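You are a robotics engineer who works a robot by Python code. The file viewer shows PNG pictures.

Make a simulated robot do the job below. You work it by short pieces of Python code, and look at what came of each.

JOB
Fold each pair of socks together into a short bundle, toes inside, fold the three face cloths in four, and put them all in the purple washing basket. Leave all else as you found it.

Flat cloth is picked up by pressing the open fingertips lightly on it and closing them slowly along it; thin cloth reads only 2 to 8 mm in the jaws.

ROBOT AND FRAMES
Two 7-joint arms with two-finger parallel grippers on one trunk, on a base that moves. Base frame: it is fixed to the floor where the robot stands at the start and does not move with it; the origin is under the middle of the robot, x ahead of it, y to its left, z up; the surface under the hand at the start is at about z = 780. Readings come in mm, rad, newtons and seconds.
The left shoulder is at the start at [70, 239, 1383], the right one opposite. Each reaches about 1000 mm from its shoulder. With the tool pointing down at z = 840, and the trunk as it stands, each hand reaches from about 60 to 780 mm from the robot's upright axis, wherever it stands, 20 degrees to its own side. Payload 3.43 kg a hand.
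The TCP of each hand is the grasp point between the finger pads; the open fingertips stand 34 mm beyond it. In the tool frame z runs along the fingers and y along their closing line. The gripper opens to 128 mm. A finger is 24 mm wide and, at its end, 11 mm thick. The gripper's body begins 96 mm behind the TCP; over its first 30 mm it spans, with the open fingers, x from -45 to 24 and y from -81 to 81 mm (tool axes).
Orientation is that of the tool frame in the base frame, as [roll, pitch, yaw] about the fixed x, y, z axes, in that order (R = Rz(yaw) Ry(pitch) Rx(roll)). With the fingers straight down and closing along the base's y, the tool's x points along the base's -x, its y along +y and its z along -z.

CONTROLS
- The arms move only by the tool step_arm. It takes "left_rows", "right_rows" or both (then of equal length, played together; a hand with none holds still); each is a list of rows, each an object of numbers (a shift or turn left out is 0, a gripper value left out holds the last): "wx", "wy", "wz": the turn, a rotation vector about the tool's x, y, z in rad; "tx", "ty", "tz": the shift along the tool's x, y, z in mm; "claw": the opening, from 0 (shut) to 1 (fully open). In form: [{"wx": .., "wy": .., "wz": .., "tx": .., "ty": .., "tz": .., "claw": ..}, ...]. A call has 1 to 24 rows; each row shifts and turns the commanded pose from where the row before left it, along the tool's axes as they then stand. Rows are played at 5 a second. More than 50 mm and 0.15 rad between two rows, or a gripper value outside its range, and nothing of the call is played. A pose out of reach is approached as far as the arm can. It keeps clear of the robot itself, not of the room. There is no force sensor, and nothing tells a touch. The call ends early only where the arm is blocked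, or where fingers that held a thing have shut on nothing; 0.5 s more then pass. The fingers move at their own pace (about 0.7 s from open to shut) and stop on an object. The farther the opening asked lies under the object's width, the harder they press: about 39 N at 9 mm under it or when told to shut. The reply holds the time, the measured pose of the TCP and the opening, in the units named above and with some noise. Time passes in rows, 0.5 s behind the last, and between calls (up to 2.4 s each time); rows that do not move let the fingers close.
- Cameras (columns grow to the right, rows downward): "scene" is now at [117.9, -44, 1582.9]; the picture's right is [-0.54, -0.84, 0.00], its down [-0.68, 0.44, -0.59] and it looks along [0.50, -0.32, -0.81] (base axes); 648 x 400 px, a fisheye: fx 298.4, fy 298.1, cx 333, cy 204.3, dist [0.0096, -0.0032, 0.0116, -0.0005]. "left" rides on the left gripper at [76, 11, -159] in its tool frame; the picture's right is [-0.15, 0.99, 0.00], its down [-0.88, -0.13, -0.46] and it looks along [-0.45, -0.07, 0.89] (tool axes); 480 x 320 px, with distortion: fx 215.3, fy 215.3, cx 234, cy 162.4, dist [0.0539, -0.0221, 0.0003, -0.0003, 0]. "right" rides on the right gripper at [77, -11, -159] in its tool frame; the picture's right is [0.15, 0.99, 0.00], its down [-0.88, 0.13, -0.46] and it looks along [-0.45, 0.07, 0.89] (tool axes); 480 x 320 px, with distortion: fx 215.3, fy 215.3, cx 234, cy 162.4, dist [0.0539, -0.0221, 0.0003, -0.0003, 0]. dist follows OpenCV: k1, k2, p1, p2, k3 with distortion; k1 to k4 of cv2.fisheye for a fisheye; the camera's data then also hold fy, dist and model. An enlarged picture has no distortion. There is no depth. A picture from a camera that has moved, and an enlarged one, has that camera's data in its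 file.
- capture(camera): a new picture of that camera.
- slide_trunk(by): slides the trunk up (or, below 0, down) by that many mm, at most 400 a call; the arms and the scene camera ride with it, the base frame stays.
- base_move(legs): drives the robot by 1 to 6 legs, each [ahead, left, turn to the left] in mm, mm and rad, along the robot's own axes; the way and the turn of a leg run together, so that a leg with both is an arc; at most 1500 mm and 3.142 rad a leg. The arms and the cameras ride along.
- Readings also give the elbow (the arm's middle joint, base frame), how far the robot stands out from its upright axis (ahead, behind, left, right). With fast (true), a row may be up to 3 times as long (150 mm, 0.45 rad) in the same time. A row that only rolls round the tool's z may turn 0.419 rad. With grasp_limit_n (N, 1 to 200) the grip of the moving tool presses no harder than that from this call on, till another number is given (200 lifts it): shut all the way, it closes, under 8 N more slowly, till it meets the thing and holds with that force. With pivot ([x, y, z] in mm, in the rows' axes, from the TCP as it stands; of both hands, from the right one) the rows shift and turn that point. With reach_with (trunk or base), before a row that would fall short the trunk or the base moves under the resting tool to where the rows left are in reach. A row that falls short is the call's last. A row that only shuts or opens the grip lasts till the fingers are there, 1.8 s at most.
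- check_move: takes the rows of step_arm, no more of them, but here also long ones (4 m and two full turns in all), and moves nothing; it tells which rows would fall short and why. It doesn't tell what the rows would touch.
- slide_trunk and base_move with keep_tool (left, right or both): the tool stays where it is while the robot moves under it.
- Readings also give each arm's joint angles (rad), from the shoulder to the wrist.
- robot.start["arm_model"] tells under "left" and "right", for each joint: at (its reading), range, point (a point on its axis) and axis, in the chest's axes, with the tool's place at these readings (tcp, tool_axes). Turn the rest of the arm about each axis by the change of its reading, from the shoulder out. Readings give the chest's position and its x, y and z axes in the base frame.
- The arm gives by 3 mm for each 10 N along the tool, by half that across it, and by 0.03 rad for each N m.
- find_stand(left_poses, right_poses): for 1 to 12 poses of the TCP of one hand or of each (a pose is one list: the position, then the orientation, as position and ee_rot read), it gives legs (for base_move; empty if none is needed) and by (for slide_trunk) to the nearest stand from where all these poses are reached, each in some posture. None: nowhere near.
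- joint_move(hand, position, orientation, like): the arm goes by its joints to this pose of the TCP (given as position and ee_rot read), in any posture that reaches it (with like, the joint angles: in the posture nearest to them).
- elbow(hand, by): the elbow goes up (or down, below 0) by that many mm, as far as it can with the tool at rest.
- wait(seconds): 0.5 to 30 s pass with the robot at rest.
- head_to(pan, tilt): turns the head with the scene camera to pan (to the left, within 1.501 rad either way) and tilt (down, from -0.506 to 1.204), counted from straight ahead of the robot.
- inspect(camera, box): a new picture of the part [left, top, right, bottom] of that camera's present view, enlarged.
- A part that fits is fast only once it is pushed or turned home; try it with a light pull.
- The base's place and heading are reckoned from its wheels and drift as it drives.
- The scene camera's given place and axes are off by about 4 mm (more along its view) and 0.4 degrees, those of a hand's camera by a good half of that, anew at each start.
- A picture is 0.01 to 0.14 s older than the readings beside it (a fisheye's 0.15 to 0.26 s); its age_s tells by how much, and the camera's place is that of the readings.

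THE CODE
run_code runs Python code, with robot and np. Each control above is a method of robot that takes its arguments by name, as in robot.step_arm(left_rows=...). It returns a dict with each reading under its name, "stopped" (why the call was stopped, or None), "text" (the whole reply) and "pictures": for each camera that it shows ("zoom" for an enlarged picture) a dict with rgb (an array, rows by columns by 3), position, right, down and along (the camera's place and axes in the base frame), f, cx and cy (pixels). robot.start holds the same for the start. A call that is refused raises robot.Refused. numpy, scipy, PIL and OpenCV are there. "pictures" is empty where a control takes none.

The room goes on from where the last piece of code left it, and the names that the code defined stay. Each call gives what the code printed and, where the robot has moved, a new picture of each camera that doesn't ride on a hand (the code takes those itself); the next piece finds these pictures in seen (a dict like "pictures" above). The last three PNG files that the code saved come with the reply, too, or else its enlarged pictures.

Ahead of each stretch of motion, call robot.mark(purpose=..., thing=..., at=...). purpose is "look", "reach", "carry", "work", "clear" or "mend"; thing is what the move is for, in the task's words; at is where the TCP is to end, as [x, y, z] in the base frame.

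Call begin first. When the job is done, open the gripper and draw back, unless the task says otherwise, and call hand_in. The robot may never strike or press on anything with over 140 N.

Request:
begin()

```text
The code runs in /workdir/runs/start0.
time_s: 0.0
left_position: [721.0, -47.8, 943.4]
left_ee_rot: [3.138, -0.002, -3.14]
left_finger_gap: 128.1
left_joint angles: [1.075, -0.122, -0.995, 0.761, 0.784, -1.592, 0.724]
left_elbow: [450.0, 160.0, 1198.0]
right_position: [369.0, -470.1, 928.8]
right_ee_rot: [3.14, -0.002, 3.142]
right_finger_gap: 128.1
right_joint angles: [0.019, 1.337, -0.508, 2.145, -2.049, 1.309, -2.442]
right_elbow: [101.0, -652.0, 1269.0]
trunk travel left (down, up): [-863.0, 77.0]
robot x, y, heading: [-0.1, -4.5, -0.001]
stands out: [780.0, 300.0, 300.0, 740.0]
chest position: [4.8, -3.2, 1382.6]
chest axes: [[1.0, 0.0, -0.0035], [0.0, 1.0, 0.0023], [0.0035, -0.0023, 1.0]]
head pan, tilt: [-0.574, 0.935]
at 0 s; pictures: scene
```

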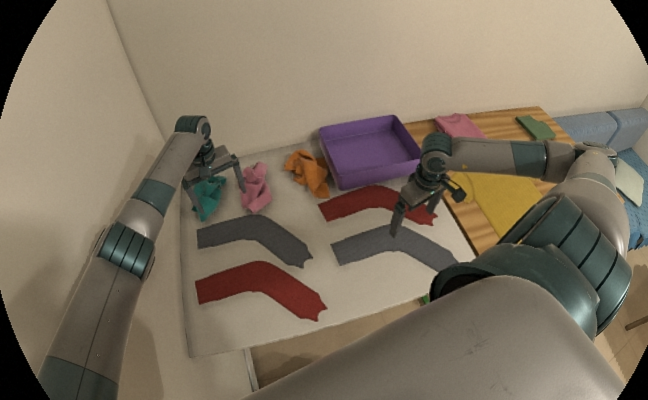

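```python
import json, os
from PIL import Image
print(robot.start.keys())
print(robot.start['text'])
print(robot.start['arm_model'])
p=robot.start['pictures']['scene']
print({k:v for k,v in p.items() if k!='rgb'})
r=robot.inspect(camera='scene',box=[170,110,480,340])
print({k:v for k,v in r['pictures']['zoom'].items() if k!='rgb'}, r['pictures']['zoom']['rgb'].shape)
r=robot.capture(camera='left'); Image.fromarray(r['pictures']['left']['rgb']).resize((960,640)).save('l.png')
r=robot.capture(camera='right'); Image.fromarray(r['pictures']['right']['rgb']).resize((960,640)).save('r.png')
r=robot.inspect(camera='scene',box=[170,110,480,340]);Image.fromarray(r['pictures']['zoom']['rgb']).save('z.png')
print(r['text'])
```

```text
dict_keys(['stopped', 'text', 'time_s', 'left_position', 'left_ee_rot', 'left_finger_gap', 'left_joint angles', 'left_elbow', 'right_position', 'right_ee_rot', 'right_finger_gap', 'right_joint angles', 'right_elbow', 'trunk travel left (down, up)', 'robot x, y, heading', 'stands out', 'chest position', 'chest axes', 'head pan, tilt', 'pictures', 'arm_model'])
time_s: 0.0
left_position: [721.0, -47.8, 943.4]
left_ee_rot: [3.138, -0.002, -3.14]
left_finger_gap: 128.1
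left_joint angles: [1.075, -0.122, -0.995, 0.761, 0.784, -1.592, 0.724]
left_elbow: [450.0, 160.0, 1198.0]
right_position: [369.0, -470.1, 928.8]
right_ee_rot: [3.14, -0.002, 3.142]
right_finger_gap: 128.1
right_joint angles: [0.019, 1.337, -0.508, 2.145, -2.049, 1.309, -2.442]
right_elbow: [101.0, -652.0, 1269.0]
trunk travel left (down, up): [-863.0, 77.0]
robot x, y, heading: [-0.1, -4.5, -0.001]
stands out: [780.0, 300.0, 300.0, 740.0]
chest position: [4.8, -3.2, 1382.6]
chest axes: [[1.0, 0.0, -0.0035], [0.0, 1.0, 0.0023], [0.0035, -0.0023, 1.0]]
head pan, tilt: [-0.574, 0.935]
{'left': {'at': [1.07582, -0.122, -0.99554, 0.76027, 0.78418, -1.59209, 0.72501], 'range': [[-1.15192, 2.96706], [-0.40143, 2.56563], [-2.56563, 2.56563], [0.03491, 2.51327], [-2.86234, 2.86234], [-2.00713, 2.00713], [-3.00197, 3.00197]], 'point': [[65.2, 166.5, 0.2], [65.2, 242.7, 0.0], [177.6, 226.9, -60.1], [445.5, 162.9, -183.2], [541.9, 108.5, -203.5], [713.3, -43.0, -197.6], [713.6, -43.1, -252.6]], 'axis': [[0.0, -1.0, 0.0023], [0.472, 0.002, 0.8816], [-0.8751, 0.1228, 0.4682], [-0.4544, -0.5416, -0.7072], [-0.749, 0.662, -0.0258], [-0.6622, -0.7493, -0.0017], [-0.0044, 0.0017, 1.0]], 'slides': [False, False, False, False, False, False, False], 'tcp': [714.4, -43.4, -433.6], 'tool_axes': [[-1.0, -0.0013, -0.0044], [-0.0013, 1.0, -0.0017], [0.0044, -0.0017, -1.0]]}, 'right': {'at': [0.0192, 1.33657, -0.50841, 2.14414, -2.04919, 1.30917, -2.44102], 'range': [[-1.15192, 2.96706], [-0.40143, 2.56563], [-2.56563, 2.56563], [0.03491, 2.51327], [-2.86234, 2.86234], [-2.00713, 2.00713], [-3.00197, 3.00197]], 'point': [[65.2, -160.1, 1.0], [65.2, -236.2, 1.1], [65.8, -361.3, -28.4], [96.3, -649.5, -112.1], [191.8, -607.2, -154.0], [361.1, -464.9, -212.8], [361.4, -465.1, -267.8]], 'axis': [[0.0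, -1.0, 0.0023], [-0.9997, 0.0, -0.0228], [0.0053, -0.9732, -0.2297], [0.4673, -0.2007, 0.861], [0.7398, 0.622, -0.2565], [-0.6448, 0.7643, -0.0066], [0.0059, -0.0037, -1.0]], 'slides': [False, False, False, False, False, False, False], 'tcp': [362.5, -465.7, -448.8], 'tool_axes': [[-1.0, -0.0002, -0.0059], [-0.0002, 1.0, -0.0037], [0.0059, -0.0037, -1.0]]}}
{'position': array([ 117.9,  -44. , 1582.9]), 'right': array([-0.5433, -0.8395,  0.    ]), 'down': array([-0.6779,  0.4387, -0.5899]), 'along': array([ 0.4953, -0.3205, -0.8075]), 'f': 298.4, 'cx': 333.0, 'cy': 204.3, 'fy': 298.1, 'dist': array([ 0.0096, -0.0032,  0.0116, -0.0005]), 'model': 'fisheye', 'age_s': 0.239}
{'position': array([ 117.9,  -44. , 1582.9]), 'right': array([-0.5433, -0.8395,  0.    ]), 'down': array([-0.6779,  0.4387, -0.5899]), 'along': array([ 0.4953, -0.3205, -0.8075]), 'f': 524.5, 'cx': 344.1, 'cy': 275.9, 'age_s': 0.239} (648, 648, 3)
1.76 times; it has an f, cx and cy of its own
at 0 s; pictures: l.png, r.png, z.png
```

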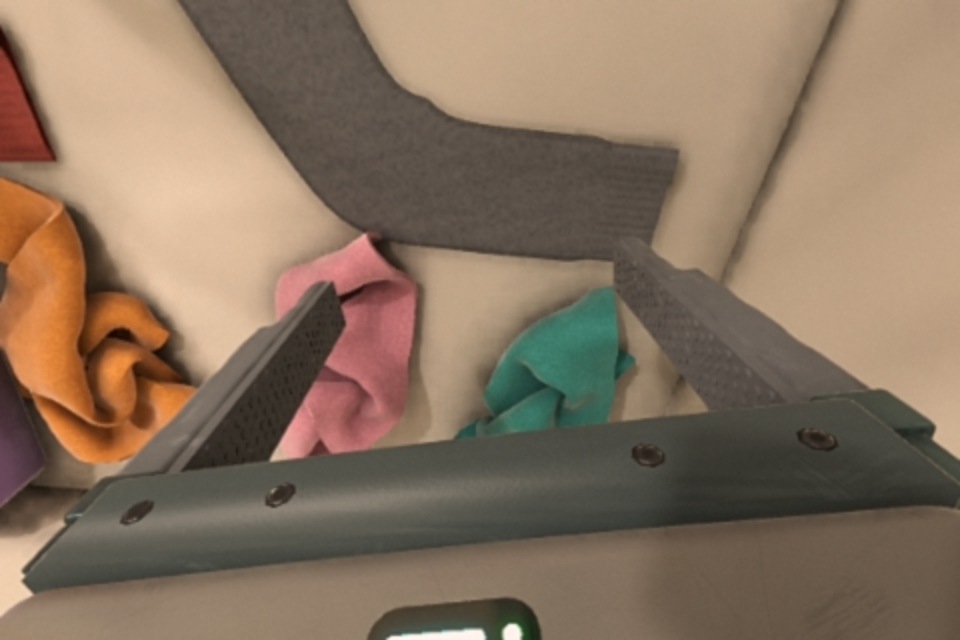

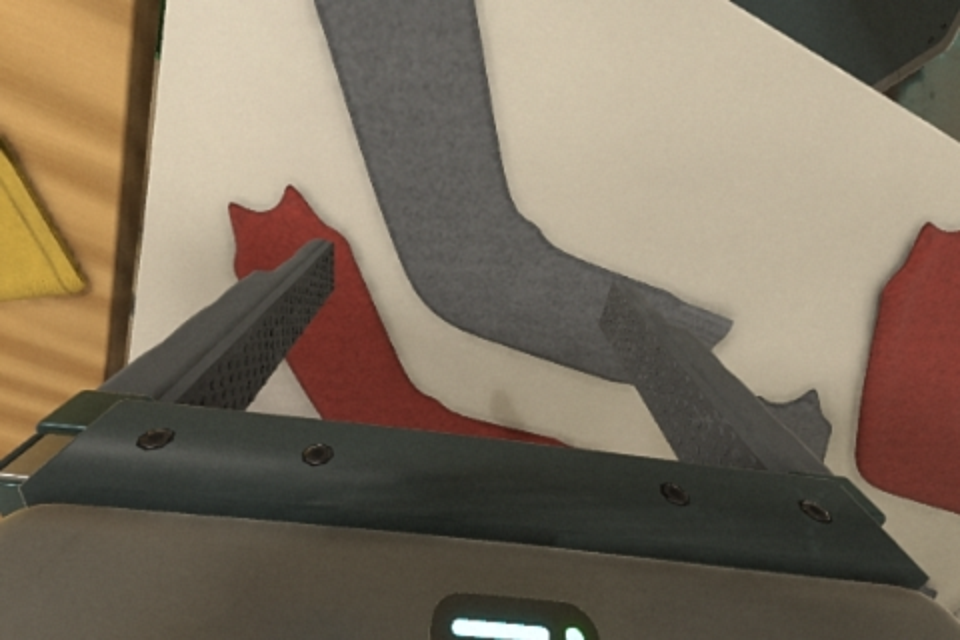

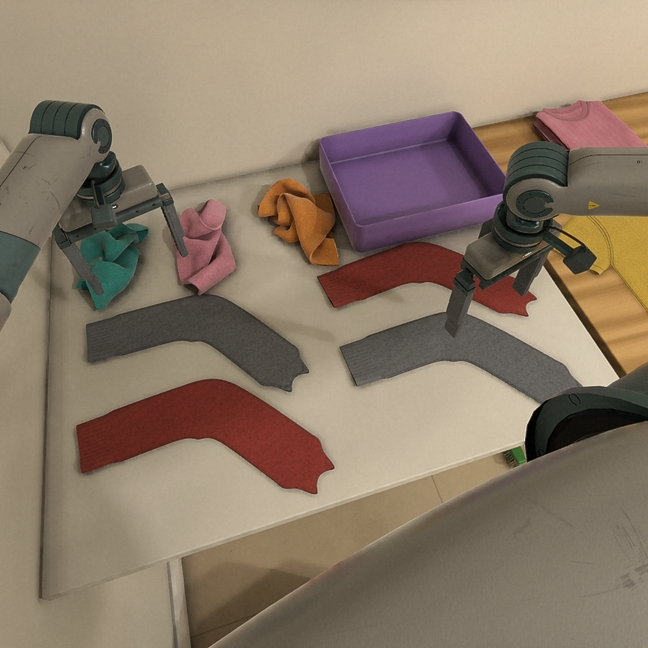

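```python
import cv2
from scipy.spatial.transform import Rotation as Rot
def proj(p,P):
    P=np.asarray(P,float); d=P-np.array(p['position'])
    x=d@np.array(p['right']); y=d@np.array(p['down']); z=d@np.array(p['along'])
    fx=p['f']; fy=p.get('fy',fx); dist=p.get('dist',None)
    if dist is None:
        zz=np.where(z>1,z,np.nan)
        return np.stack([p['cx']+fx*x/zz,p['cy']+fy*y/zz],-1)
    if p.get('model')=='fisheye':
        r=np.hypot(x,y); th=np.arctan2(r,z); k=dist
        td=th*(1+k[0]*th**2+k[1]*th**4+k[2]*th**6+k[3]*th**8)
        return np.stack([p['cx']+fx*td*x/np.maximum(r,1e-9),p['cy']+fy*td*y/np.maximum(r,1e-9)],-1)
    zz=np.where(z>1,z,np.nan); a=x/zz;b=y/zz;r2=a*a+b*b;k1,k2,p1,p2,k3=dist
    r2=np.where(r2<3.0,r2,np.nan)
    s=1+k1*r2+k2*r2**2+k3*r2**3
    return np.stack([p['cx']+fx*(a*s+2*p1*a*b+p2*(r2+2*a*a)),p['cy']+fy*(b*s+p1*(r2+2*b*b)+2*p2*a*b)],-1)
def ray(p,u,v):
    fx=p['f']; fy=p.get('fy',fx); dist=p.get('dist',None)
    K=np.array([[fx,0,p['cx']],[0,fy,p['cy']],[0,0,1.]])
    pt=np.array([[[u,v]]],float)
    if dist is None: a,b=(u-p['cx'])/fx,(v-p['cy'])/fy
    elif p.get('model')=='fisheye': a,b=cv2.fisheye.undistortPoints(pt,K,np.array(dist,float))[0,0]
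    else: a,b=cv2.undistortPoints(pt,K,np.array(dist,float))[0,0]
    d=a*np.array(p['right'])+b*np.array(p['down'])+np.array(p['along'])
    return np.array(p['position'],float),d/np.linalg.norm(d)
def unp(p,u,v,z=780):
    o,d=ray(p,u,v); return o+d*(z-o[2])/d[2]
def tri(*obs):
    A=np.zeros((3,3));b=np.zeros(3);rs=[]
    for p,u,v in obs:
        o,d=ray(p,u,v);M=np.eye(3)-np.outer(d,d);A+=M;b+=M@o;rs.append((o,M))
    X=np.linalg.solve(A,b)
    return X,[round(float(np.linalg.norm(M@(X-o))),1) for o,M in rs]
def ortho(p,xr,yr,s=1.0,z=780,grid=50,name=None,pts=()):
    # picture: up=+x, left=+y
    xs=np.arange(xr[1],xr[0],-1/s); ys=np.arange(yr[1],yr[0],-1/s)
    Y,X=np.meshgrid(ys,xs); P=np.stack([X,Y,np.full_like(X,z)],-1)
    uv=np.nan_to_num(proj(p,P),nan=-100).astype(np.float32)
    im=cv2.remap(np.ascontiguousarray(p['rgb']),uv[...,0],uv[...,1],cv2.INTER_CUBIC)
    raw=im.copy()
    if grid:
        ov=im.copy()
        for x in range(int(np.ceil(xr[0]/grid))*grid,int(xr[1])+1,grid):
            r=int(round((xr[1]-x)*s)); cv2.line(ov,(0,r),(im.shape[1],r),(0,0,255),1)
        for y in range(int(np.ceil(yr[0]/grid))*grid,int(yr[1])+1,grid):
            c=int(round((yr[1]-y)*s)); cv2.line(ov,(c,0),(c,im.shape[0]),(0,0,255),1)
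        im=cv2.addWeighted(ov,0.25,im,0.75,0)
        for x in range(int(np.ceil(xr[0]/grid))*grid,int(xr[1])+1,grid):
            r=int(round((xr[1]-x)*s)); cv2.putText(im,str(x),(2,r-2),0,0.4,(0,0,160),1,cv2.LINE_AA)
        for y in range(int(np.ceil(yr[0]/grid))*grid,int(yr[1])+1,grid):
            c=int(round((yr[1]-y)*s)); cv2.putText(im,str(y),(c+1,12),0,0.4,(0,0,160),1,cv2.LINE_AA)
    for q in pts:
        cv2.drawMarker(im,(int(round((yr[1]-q[1])*s)),int(round((xr[1]-q[0])*s))),(255,255,0),cv2.MARKER_CROSS,9,1)
    if name: Image.fromarray(im).save(name)
    return raw
def zoom(box,cam='scene',name=None):
    p=robot.inspect(camera=cam,box=[int(b) for b in box])['pictures']['zoom']
    if name: Image.fromarray(p['rgb']).save(name)
    return p
def cap(cam,name=None,k=2):
    p=robot.capture(camera=cam)['pictures'][cam]
    if name:
        h,w=p['rgb'].shape[:2]; Image.fromarray(p['rgb']).resize((w*k,h*k),Image.BICUBIC).save(name)
    return p
Z0=zoom([170,110,480,340]); L0=cap('left'); R0=cap('right'); S0=cap('scene')
ortho(Z0,(150,950),(-800,200),1.1,name='o.png')
ortho(L0,(400,950),(-450,200),1.3,name='ol.png')
ortho(R0,(100,600),(-800,-100),1.3,name='or.png');
```

```text
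at 0 s; pictures: o.png, ol.png, or.png
```

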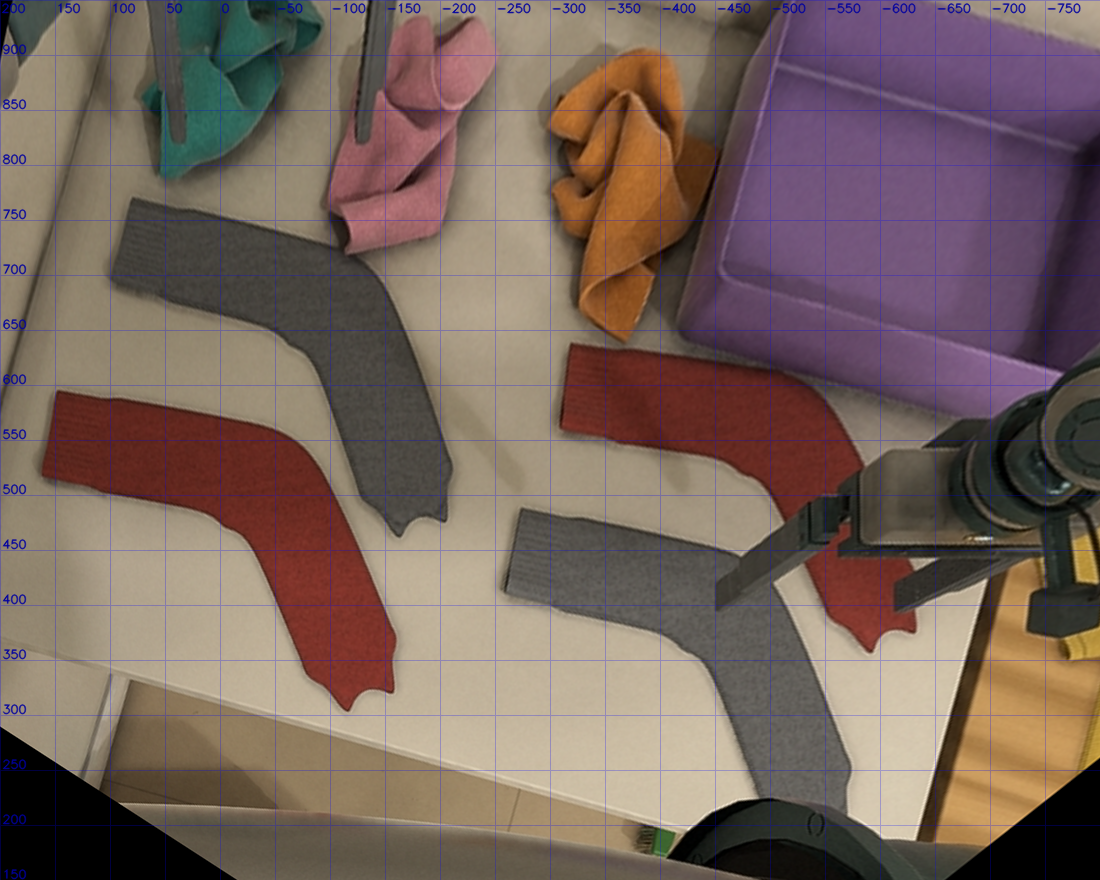

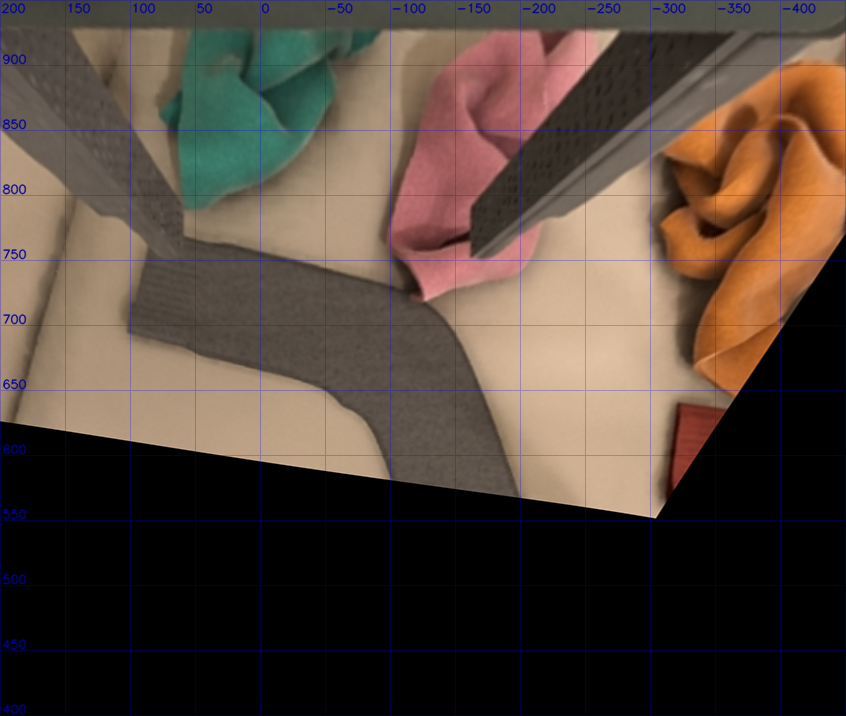

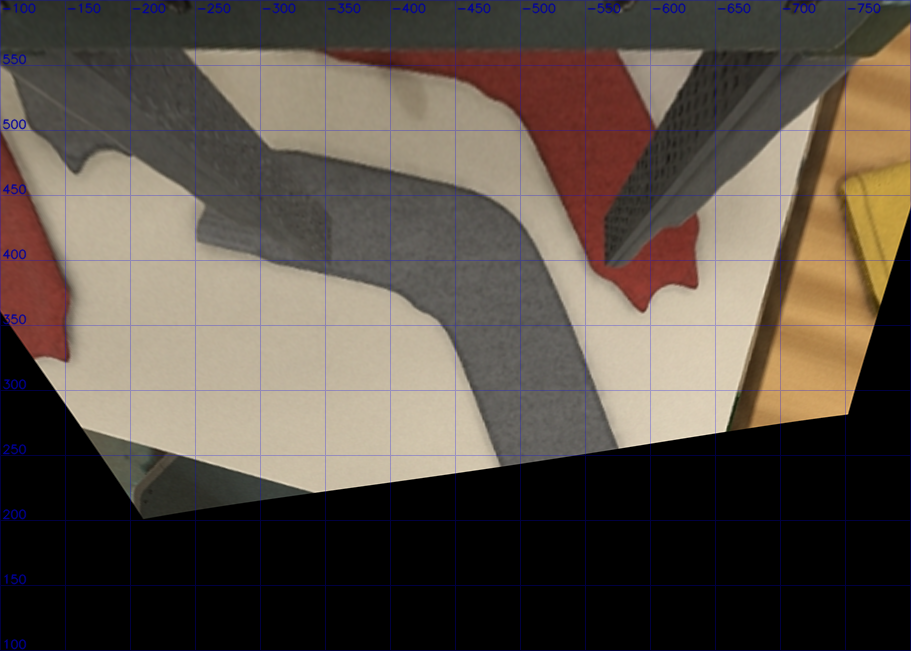

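```python
Zt=zoom([180,160,250,230],name='a.png'); Zp=zoom([220,152,290,222],name='b.png'); Zo=zoom([273,137,343,207],name='c.png')
```

```text
at 0 s; pictures: a.png, b.png, c.png
```

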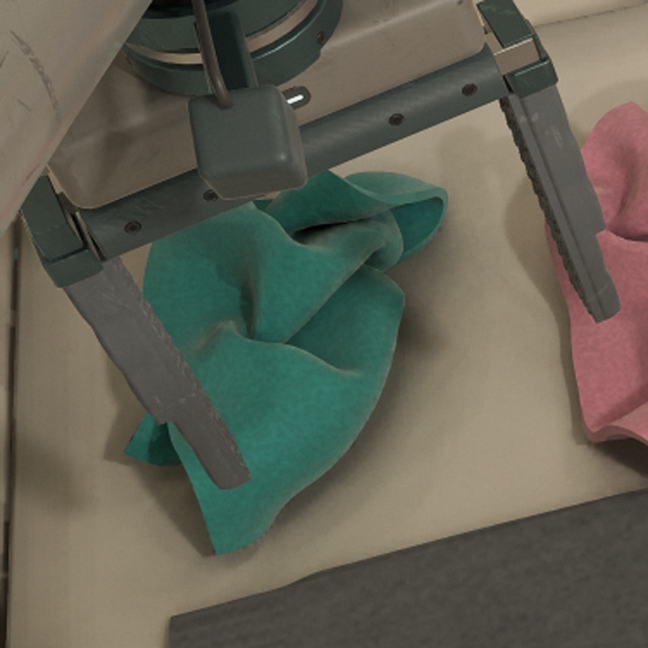

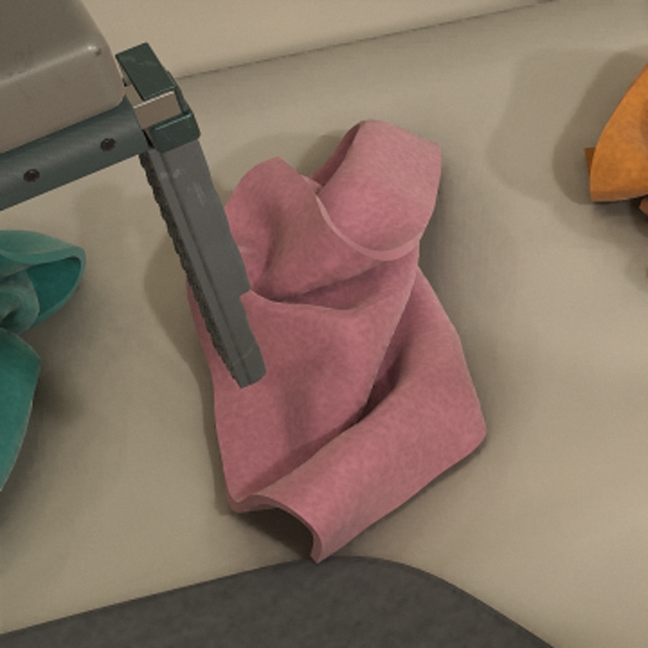

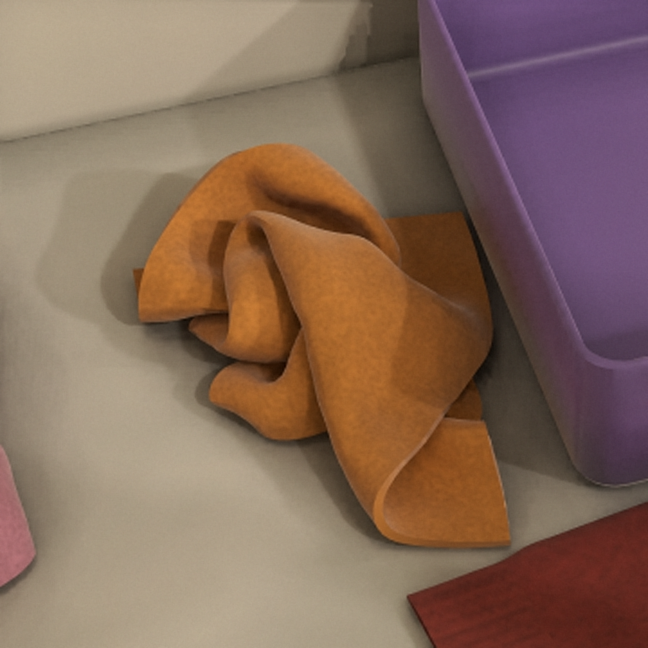

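```python
Zb=zoom([300,100,450,215],name='a.png')
Zf=zoom([200,250,480,400],name='b.png')
robot.mark(purpose='look',thing='floor beside the table',at=[369,-470,929])
r=robot.head_to(pan=-1.3,tilt=1.1)
print(r['text'])
S1=cap('scene','c.png')
```

```text
time_s: 1.5
left_position: [721.0, -47.9, 943.1]
left_ee_rot: [3.138, -0.003, -3.14]
left_finger_gap: 128.1
left_joint angles: [1.077, -0.124, -0.997, 0.756, 0.784, -1.592, 0.724]
left_elbow: [450.0, 159.0, 1198.0]
right_position: [369.3, -470.4, 928.6]
right_ee_rot: [3.14, -0.002, 3.142]
right_finger_gap: 128.1
right_joint angles: [0.021, 1.337, -0.508, 2.142, -2.047, 1.309, -2.443]
right_elbow: [101.0, -652.0, 1268.0]
trunk travel left (down, up): [-863.0, 77.0]
robot x, y, heading: [-0.1, -4.5, -0.001]
stands out: [780.0, 300.0, 300.0, 740.0]
chest position: [4.8, -3.2, 1382.6]
chest axes: [[1.0, 0.0, -0.0035], [0.0, 1.0, 0.0023], [0.0035, -0.0023, 1.0]]
head pan, tilt: [-1.3, 1.101]
at 1 s; pictures: scene, a.png, b.png, c.png
```

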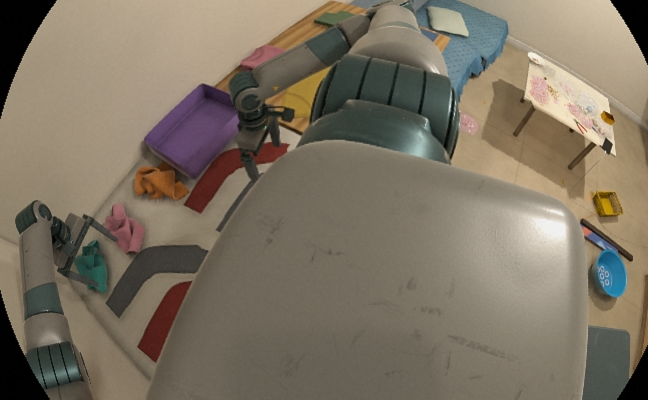

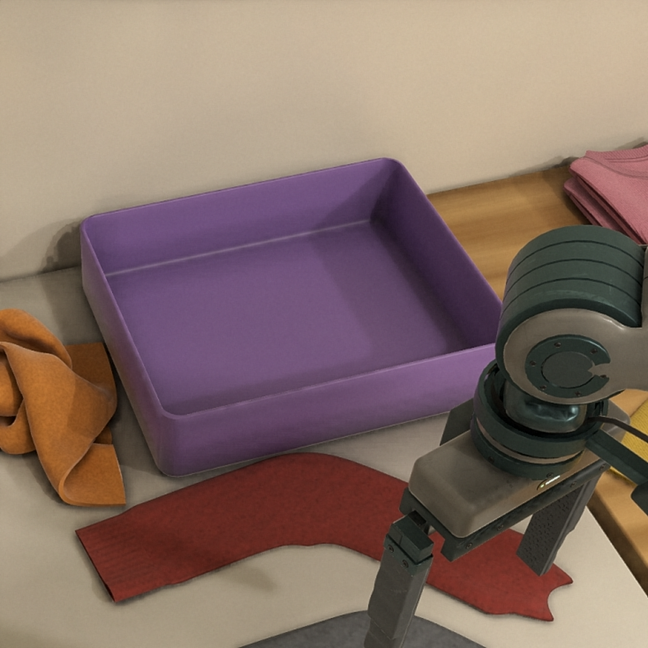

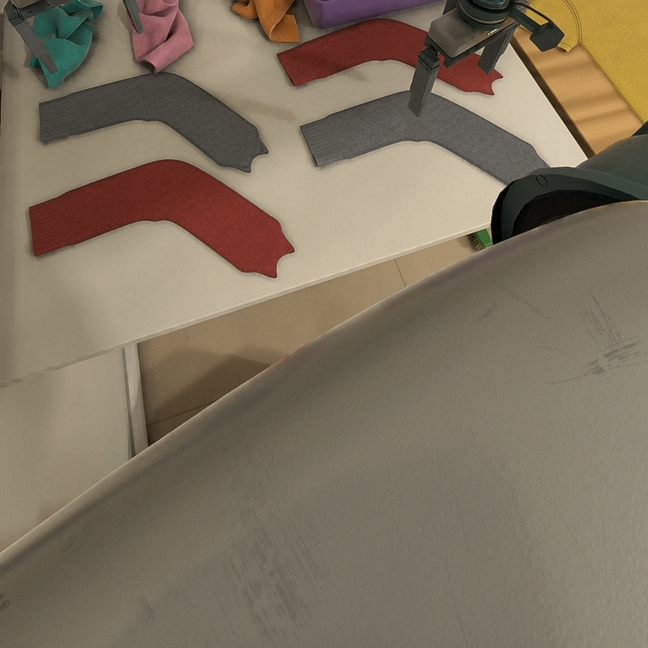

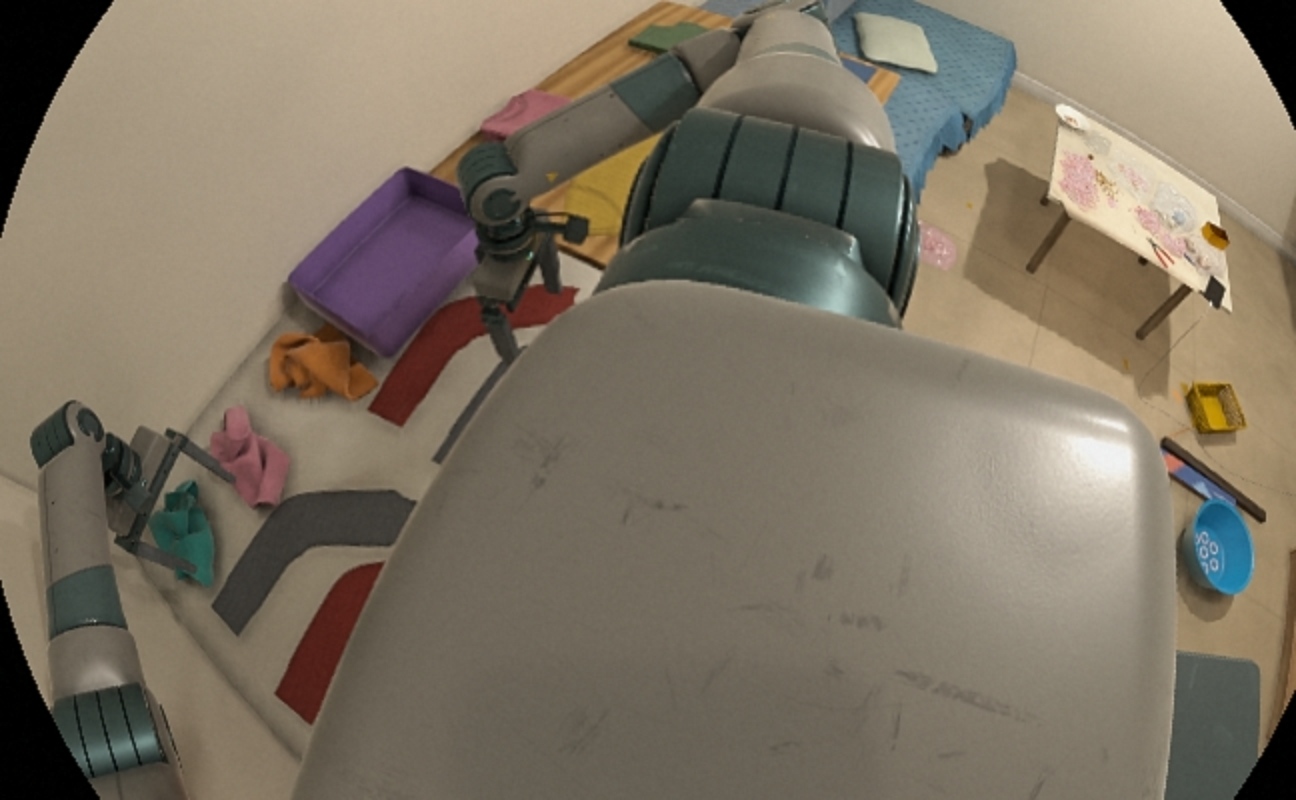

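```python
a=unp(Z0,43,598); b=unp(Z0,520,443); print(a,b)
TH=np.arctan2(*(a-b)[[1,0]])-np.pi/2; print(np.degrees(TH))
RT=Rot.from_euler('z',TH).as_matrix()
def W(q): return np.asarray(q,float)@RT.T   # table frame -> base
def T(q): return np.asarray(q,float)@RT
print('front',T(a),T(b))
print('left',T(unp(Z0,44,500)),T(unp(Z0,50,270)))
print('back',T(unp(Z0,180,187)),T(unp(Z0,300,162)))
print('right',T(unp(Z0,560,285)),T(unp(Z0,618,372)))
print('brush',T(unp(Zf,480,238,30)),T(unp(Zf,490,243,30)))
for h in (80,90,100):
    print(h,[T(unp(Zb,*q,780+h)).round() for q in [(82,220),(392,158),(168,418),(500,340)]])
print('base',T(unp(Zb,165,476)),T(unp(Zb,430,415)),T(unp(Zb,105,275,783)),T(unp(Zb,372,220,783)))
def tp(p):
    q=dict(p)
    for k in ('position','right','down','along'): q[k]=T(p[k])
    return q
ortho(tp(Z0),(250,1050),(-750,400),1.0,name='o.png');
print(robot.check_move(left_rows=[{'tx':200,'ty':200}])['text'])
```

```text
[386.19730368 251.72048778 780.        ] [ 196.23803597 -416.86289244  780.        ]
-15.861016227029218
front [302.69738665 347.68642979 780.        ] [ 302.69738665 -347.3590793   780.        ]
left [430.01715799 350.00730134 780.        ] [864.42198754 351.28775645 780.        ]
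back [1018.09583952   87.55724676  780.        ] [1019.25579837 -180.22455422  780.        ]
right [ 547.5995811  -562.25174926  780.        ] [ 361.76126506 -561.51787563  780.        ]
brush [ 440.65927038 -629.8001609    30.        ] [ 419.71257828 -650.20600632   30.        ]
80 [array([ 987., -221.,  860.]), array([ 988., -536.,  860.]), array([ 730., -222.,  860.]), array([ 731., -521.,  860.])]
90 [array([ 975., -218.,  870.]), array([ 976., -529.,  870.]), array([ 721., -219.,  870.]), array([ 723., -513.,  870.])]
100 [array([ 963., -215.,  880.]), array([ 964., -521.,  880.]), array([ 713., -216.,  880.]), array([ 714., -506.,  880.])]
base [ 733.75953961 -222.10826903  780.        ] [ 730.74769142 -472.39440186  780.        ] [ 991.79299452 -242.65696533  783.        ] [ 991.09222185 -529.47913487  783.        ]
every row is in reach
at 1 s; pictures: scene, o.png
```

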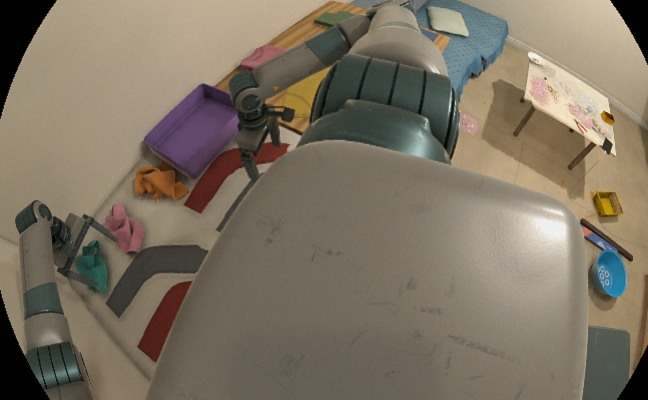

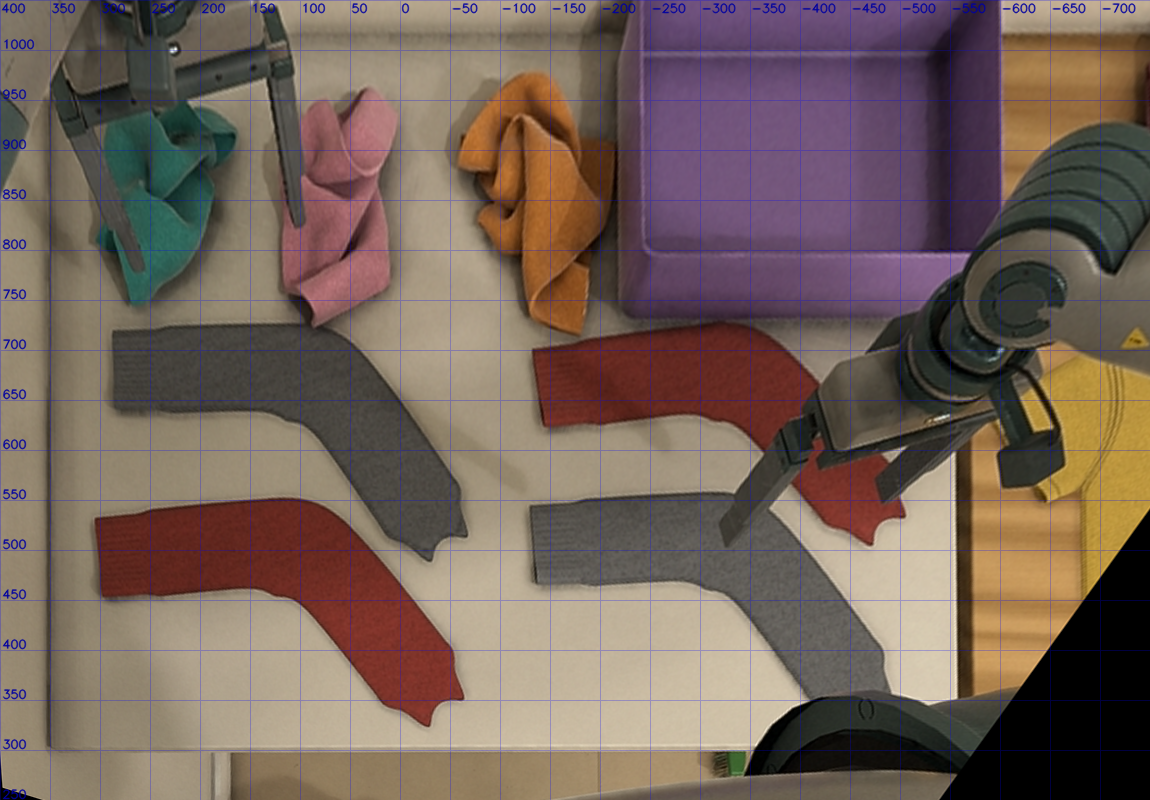

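```python
ST={}
def upd(r):
    for k,v in r.items():
        if k not in('pictures','text'): ST[k]=v
    return r
def brief():
    for h in('left','right'):
        print(h,'tcp',T(ST[h+'_position']).round(1),'gap',ST[h+'_finger_gap'],'elbow',T(ST[h+'_elbow']).round(),'q',ST[h+'_joint angles'])
    b=ST['robot x, y, heading']
    print('base',T([b[0],b[1],0])[:2].round(),round(b[2]-TH,3),'out',ST['stands out'],'chest z',ST['chest position'][2],'t',ST['time_s'],'stopped',ST['stopped'])
robot.mark(purpose='reach',thing='socks',at=list(W([721,-48,943])))
upd(robot.head_to(pan=0,tilt=1.0))
upd(robot.base_move(legs=[[0,0,float(TH)]]))
brief()
R1=cap('right','r.png'); L1=cap('left','l.png')
```

```text
left tcp [720.4 -47.7 943.5] gap 128.1 elbow [ 449.  160. 1199.] q [1.077, -0.124, -0.997, 0.754, 0.784, -1.592, 0.723]
right tcp [ 369.3 -470.   928.7] gap 128.1 elbow [ 102. -652. 1268.] q [0.021, 1.335, -0.508, 2.145, -2.047, 1.309, -2.442]
base [ 1. -1.] 0.003 out [780.0, 300.0, 300.0, 740.0] chest z 1382.6 t 4.5 stopped None
at 5 s; pictures: scene, r.png, l.png
```

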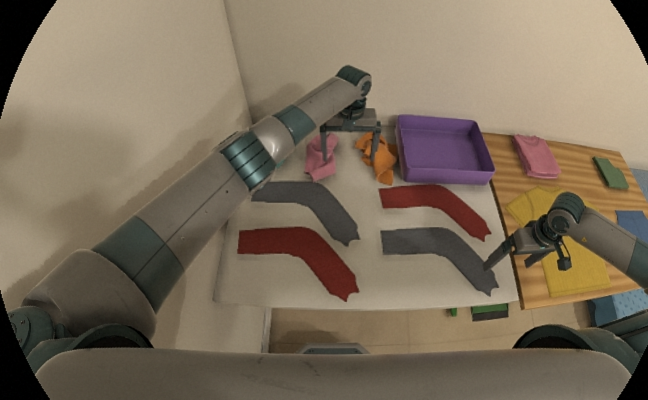

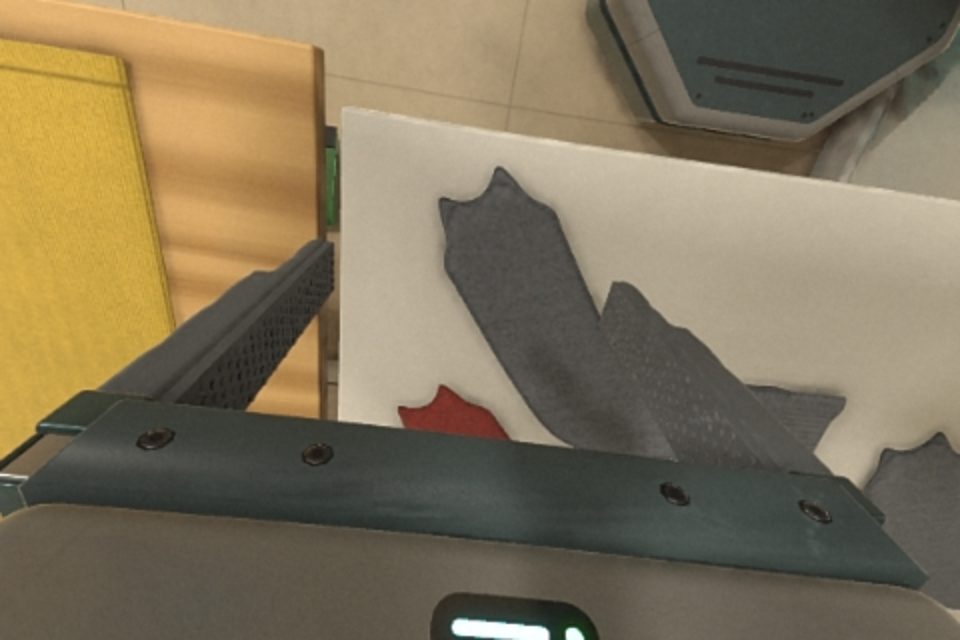

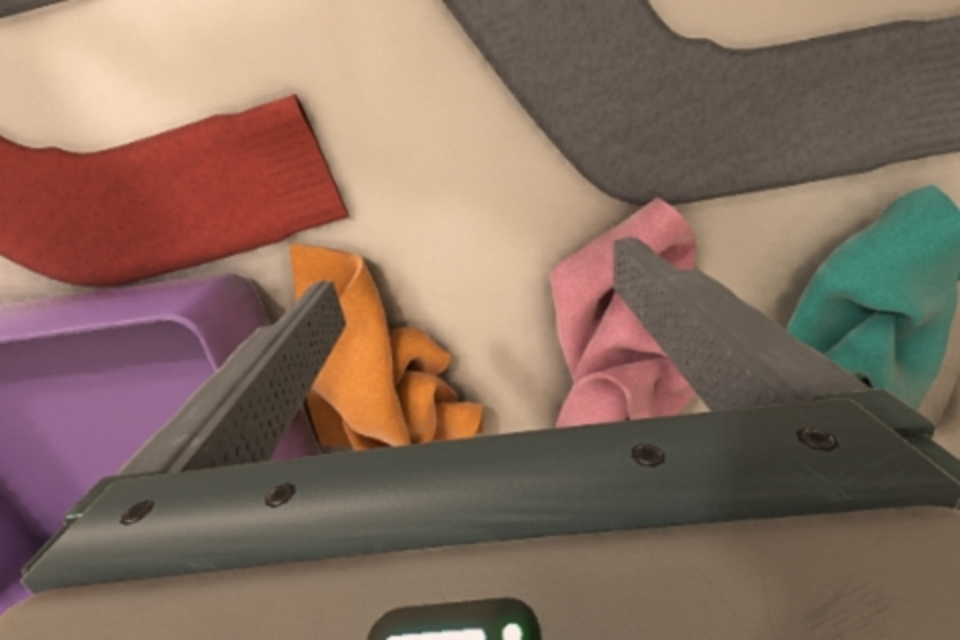

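```python
Zf=zoom([270,270,560,370],name='a.png')
ortho(tp(Zf),(100,600),(-1200,400),0.7,z=20,grid=100,name='b.png')
ortho(tp(R1),(-100,600),(-900,400),0.8,z=200,grid=100,name='c.png');
```

```text
at 5 s; pictures: a.png, b.png, c.png
```

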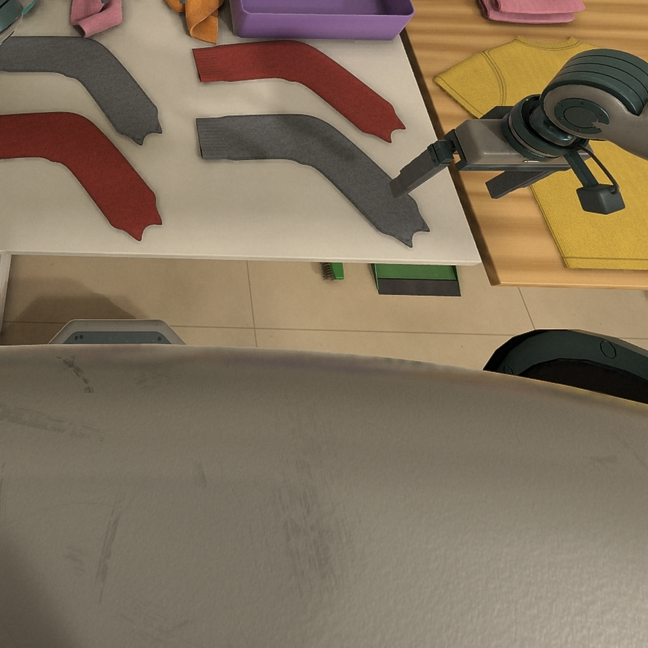

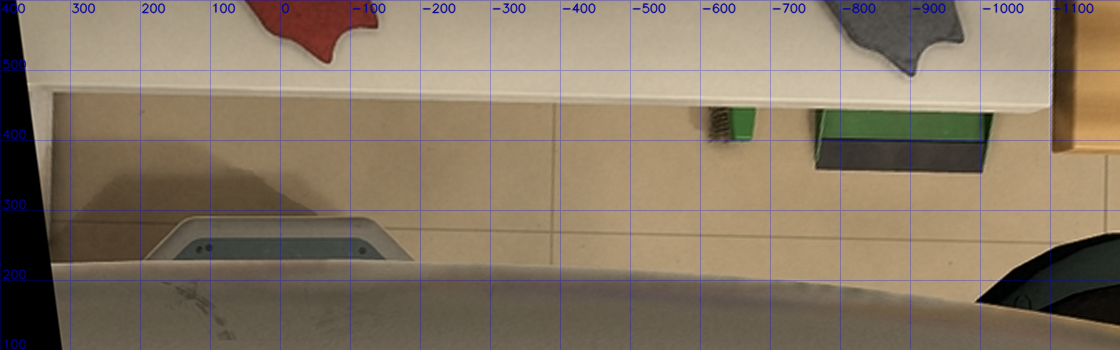

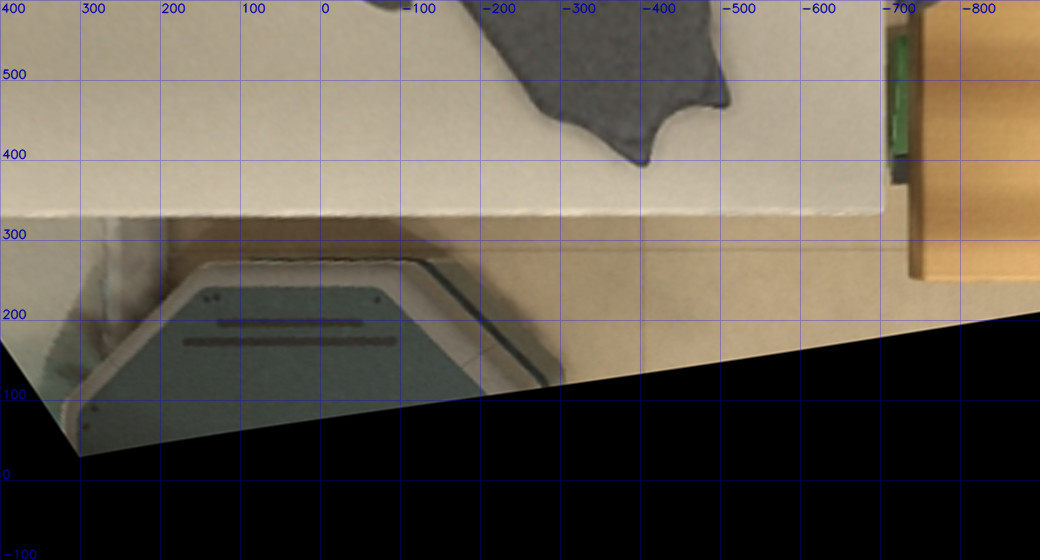

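```python
robot.mark(purpose='reach',thing='socks',at=list(W([820,-338,943])))
upd(robot.base_move(legs=[[100,-290,0]]))
brief()
Z1=zoom([110,100,420,340]); 
ortho(tp(Z1),(250,1050),(-750,400),1.0,name='o.png');
L2=cap('left','l.png')
```

```text
left tcp [ 821.3 -341.5  942.4] gap 128.1 elbow [ 549. -130. 1197.] q [1.073, -0.117, -0.995, 0.77, 0.785, -1.597, 0.728]
right tcp [ 469.  -762.7  927.9] gap 128.1 elbow [ 199. -943. 1268.] q [0.023, 1.335, -0.508, 2.15, -2.049, 1.316, -2.436]
base [ 100. -289.] 0.002 out [780.0, 300.0, 300.0, 740.0] chest z 1382.6 t 6.5 stopped None
at 7 s; pictures: scene, o.png, l.png
```

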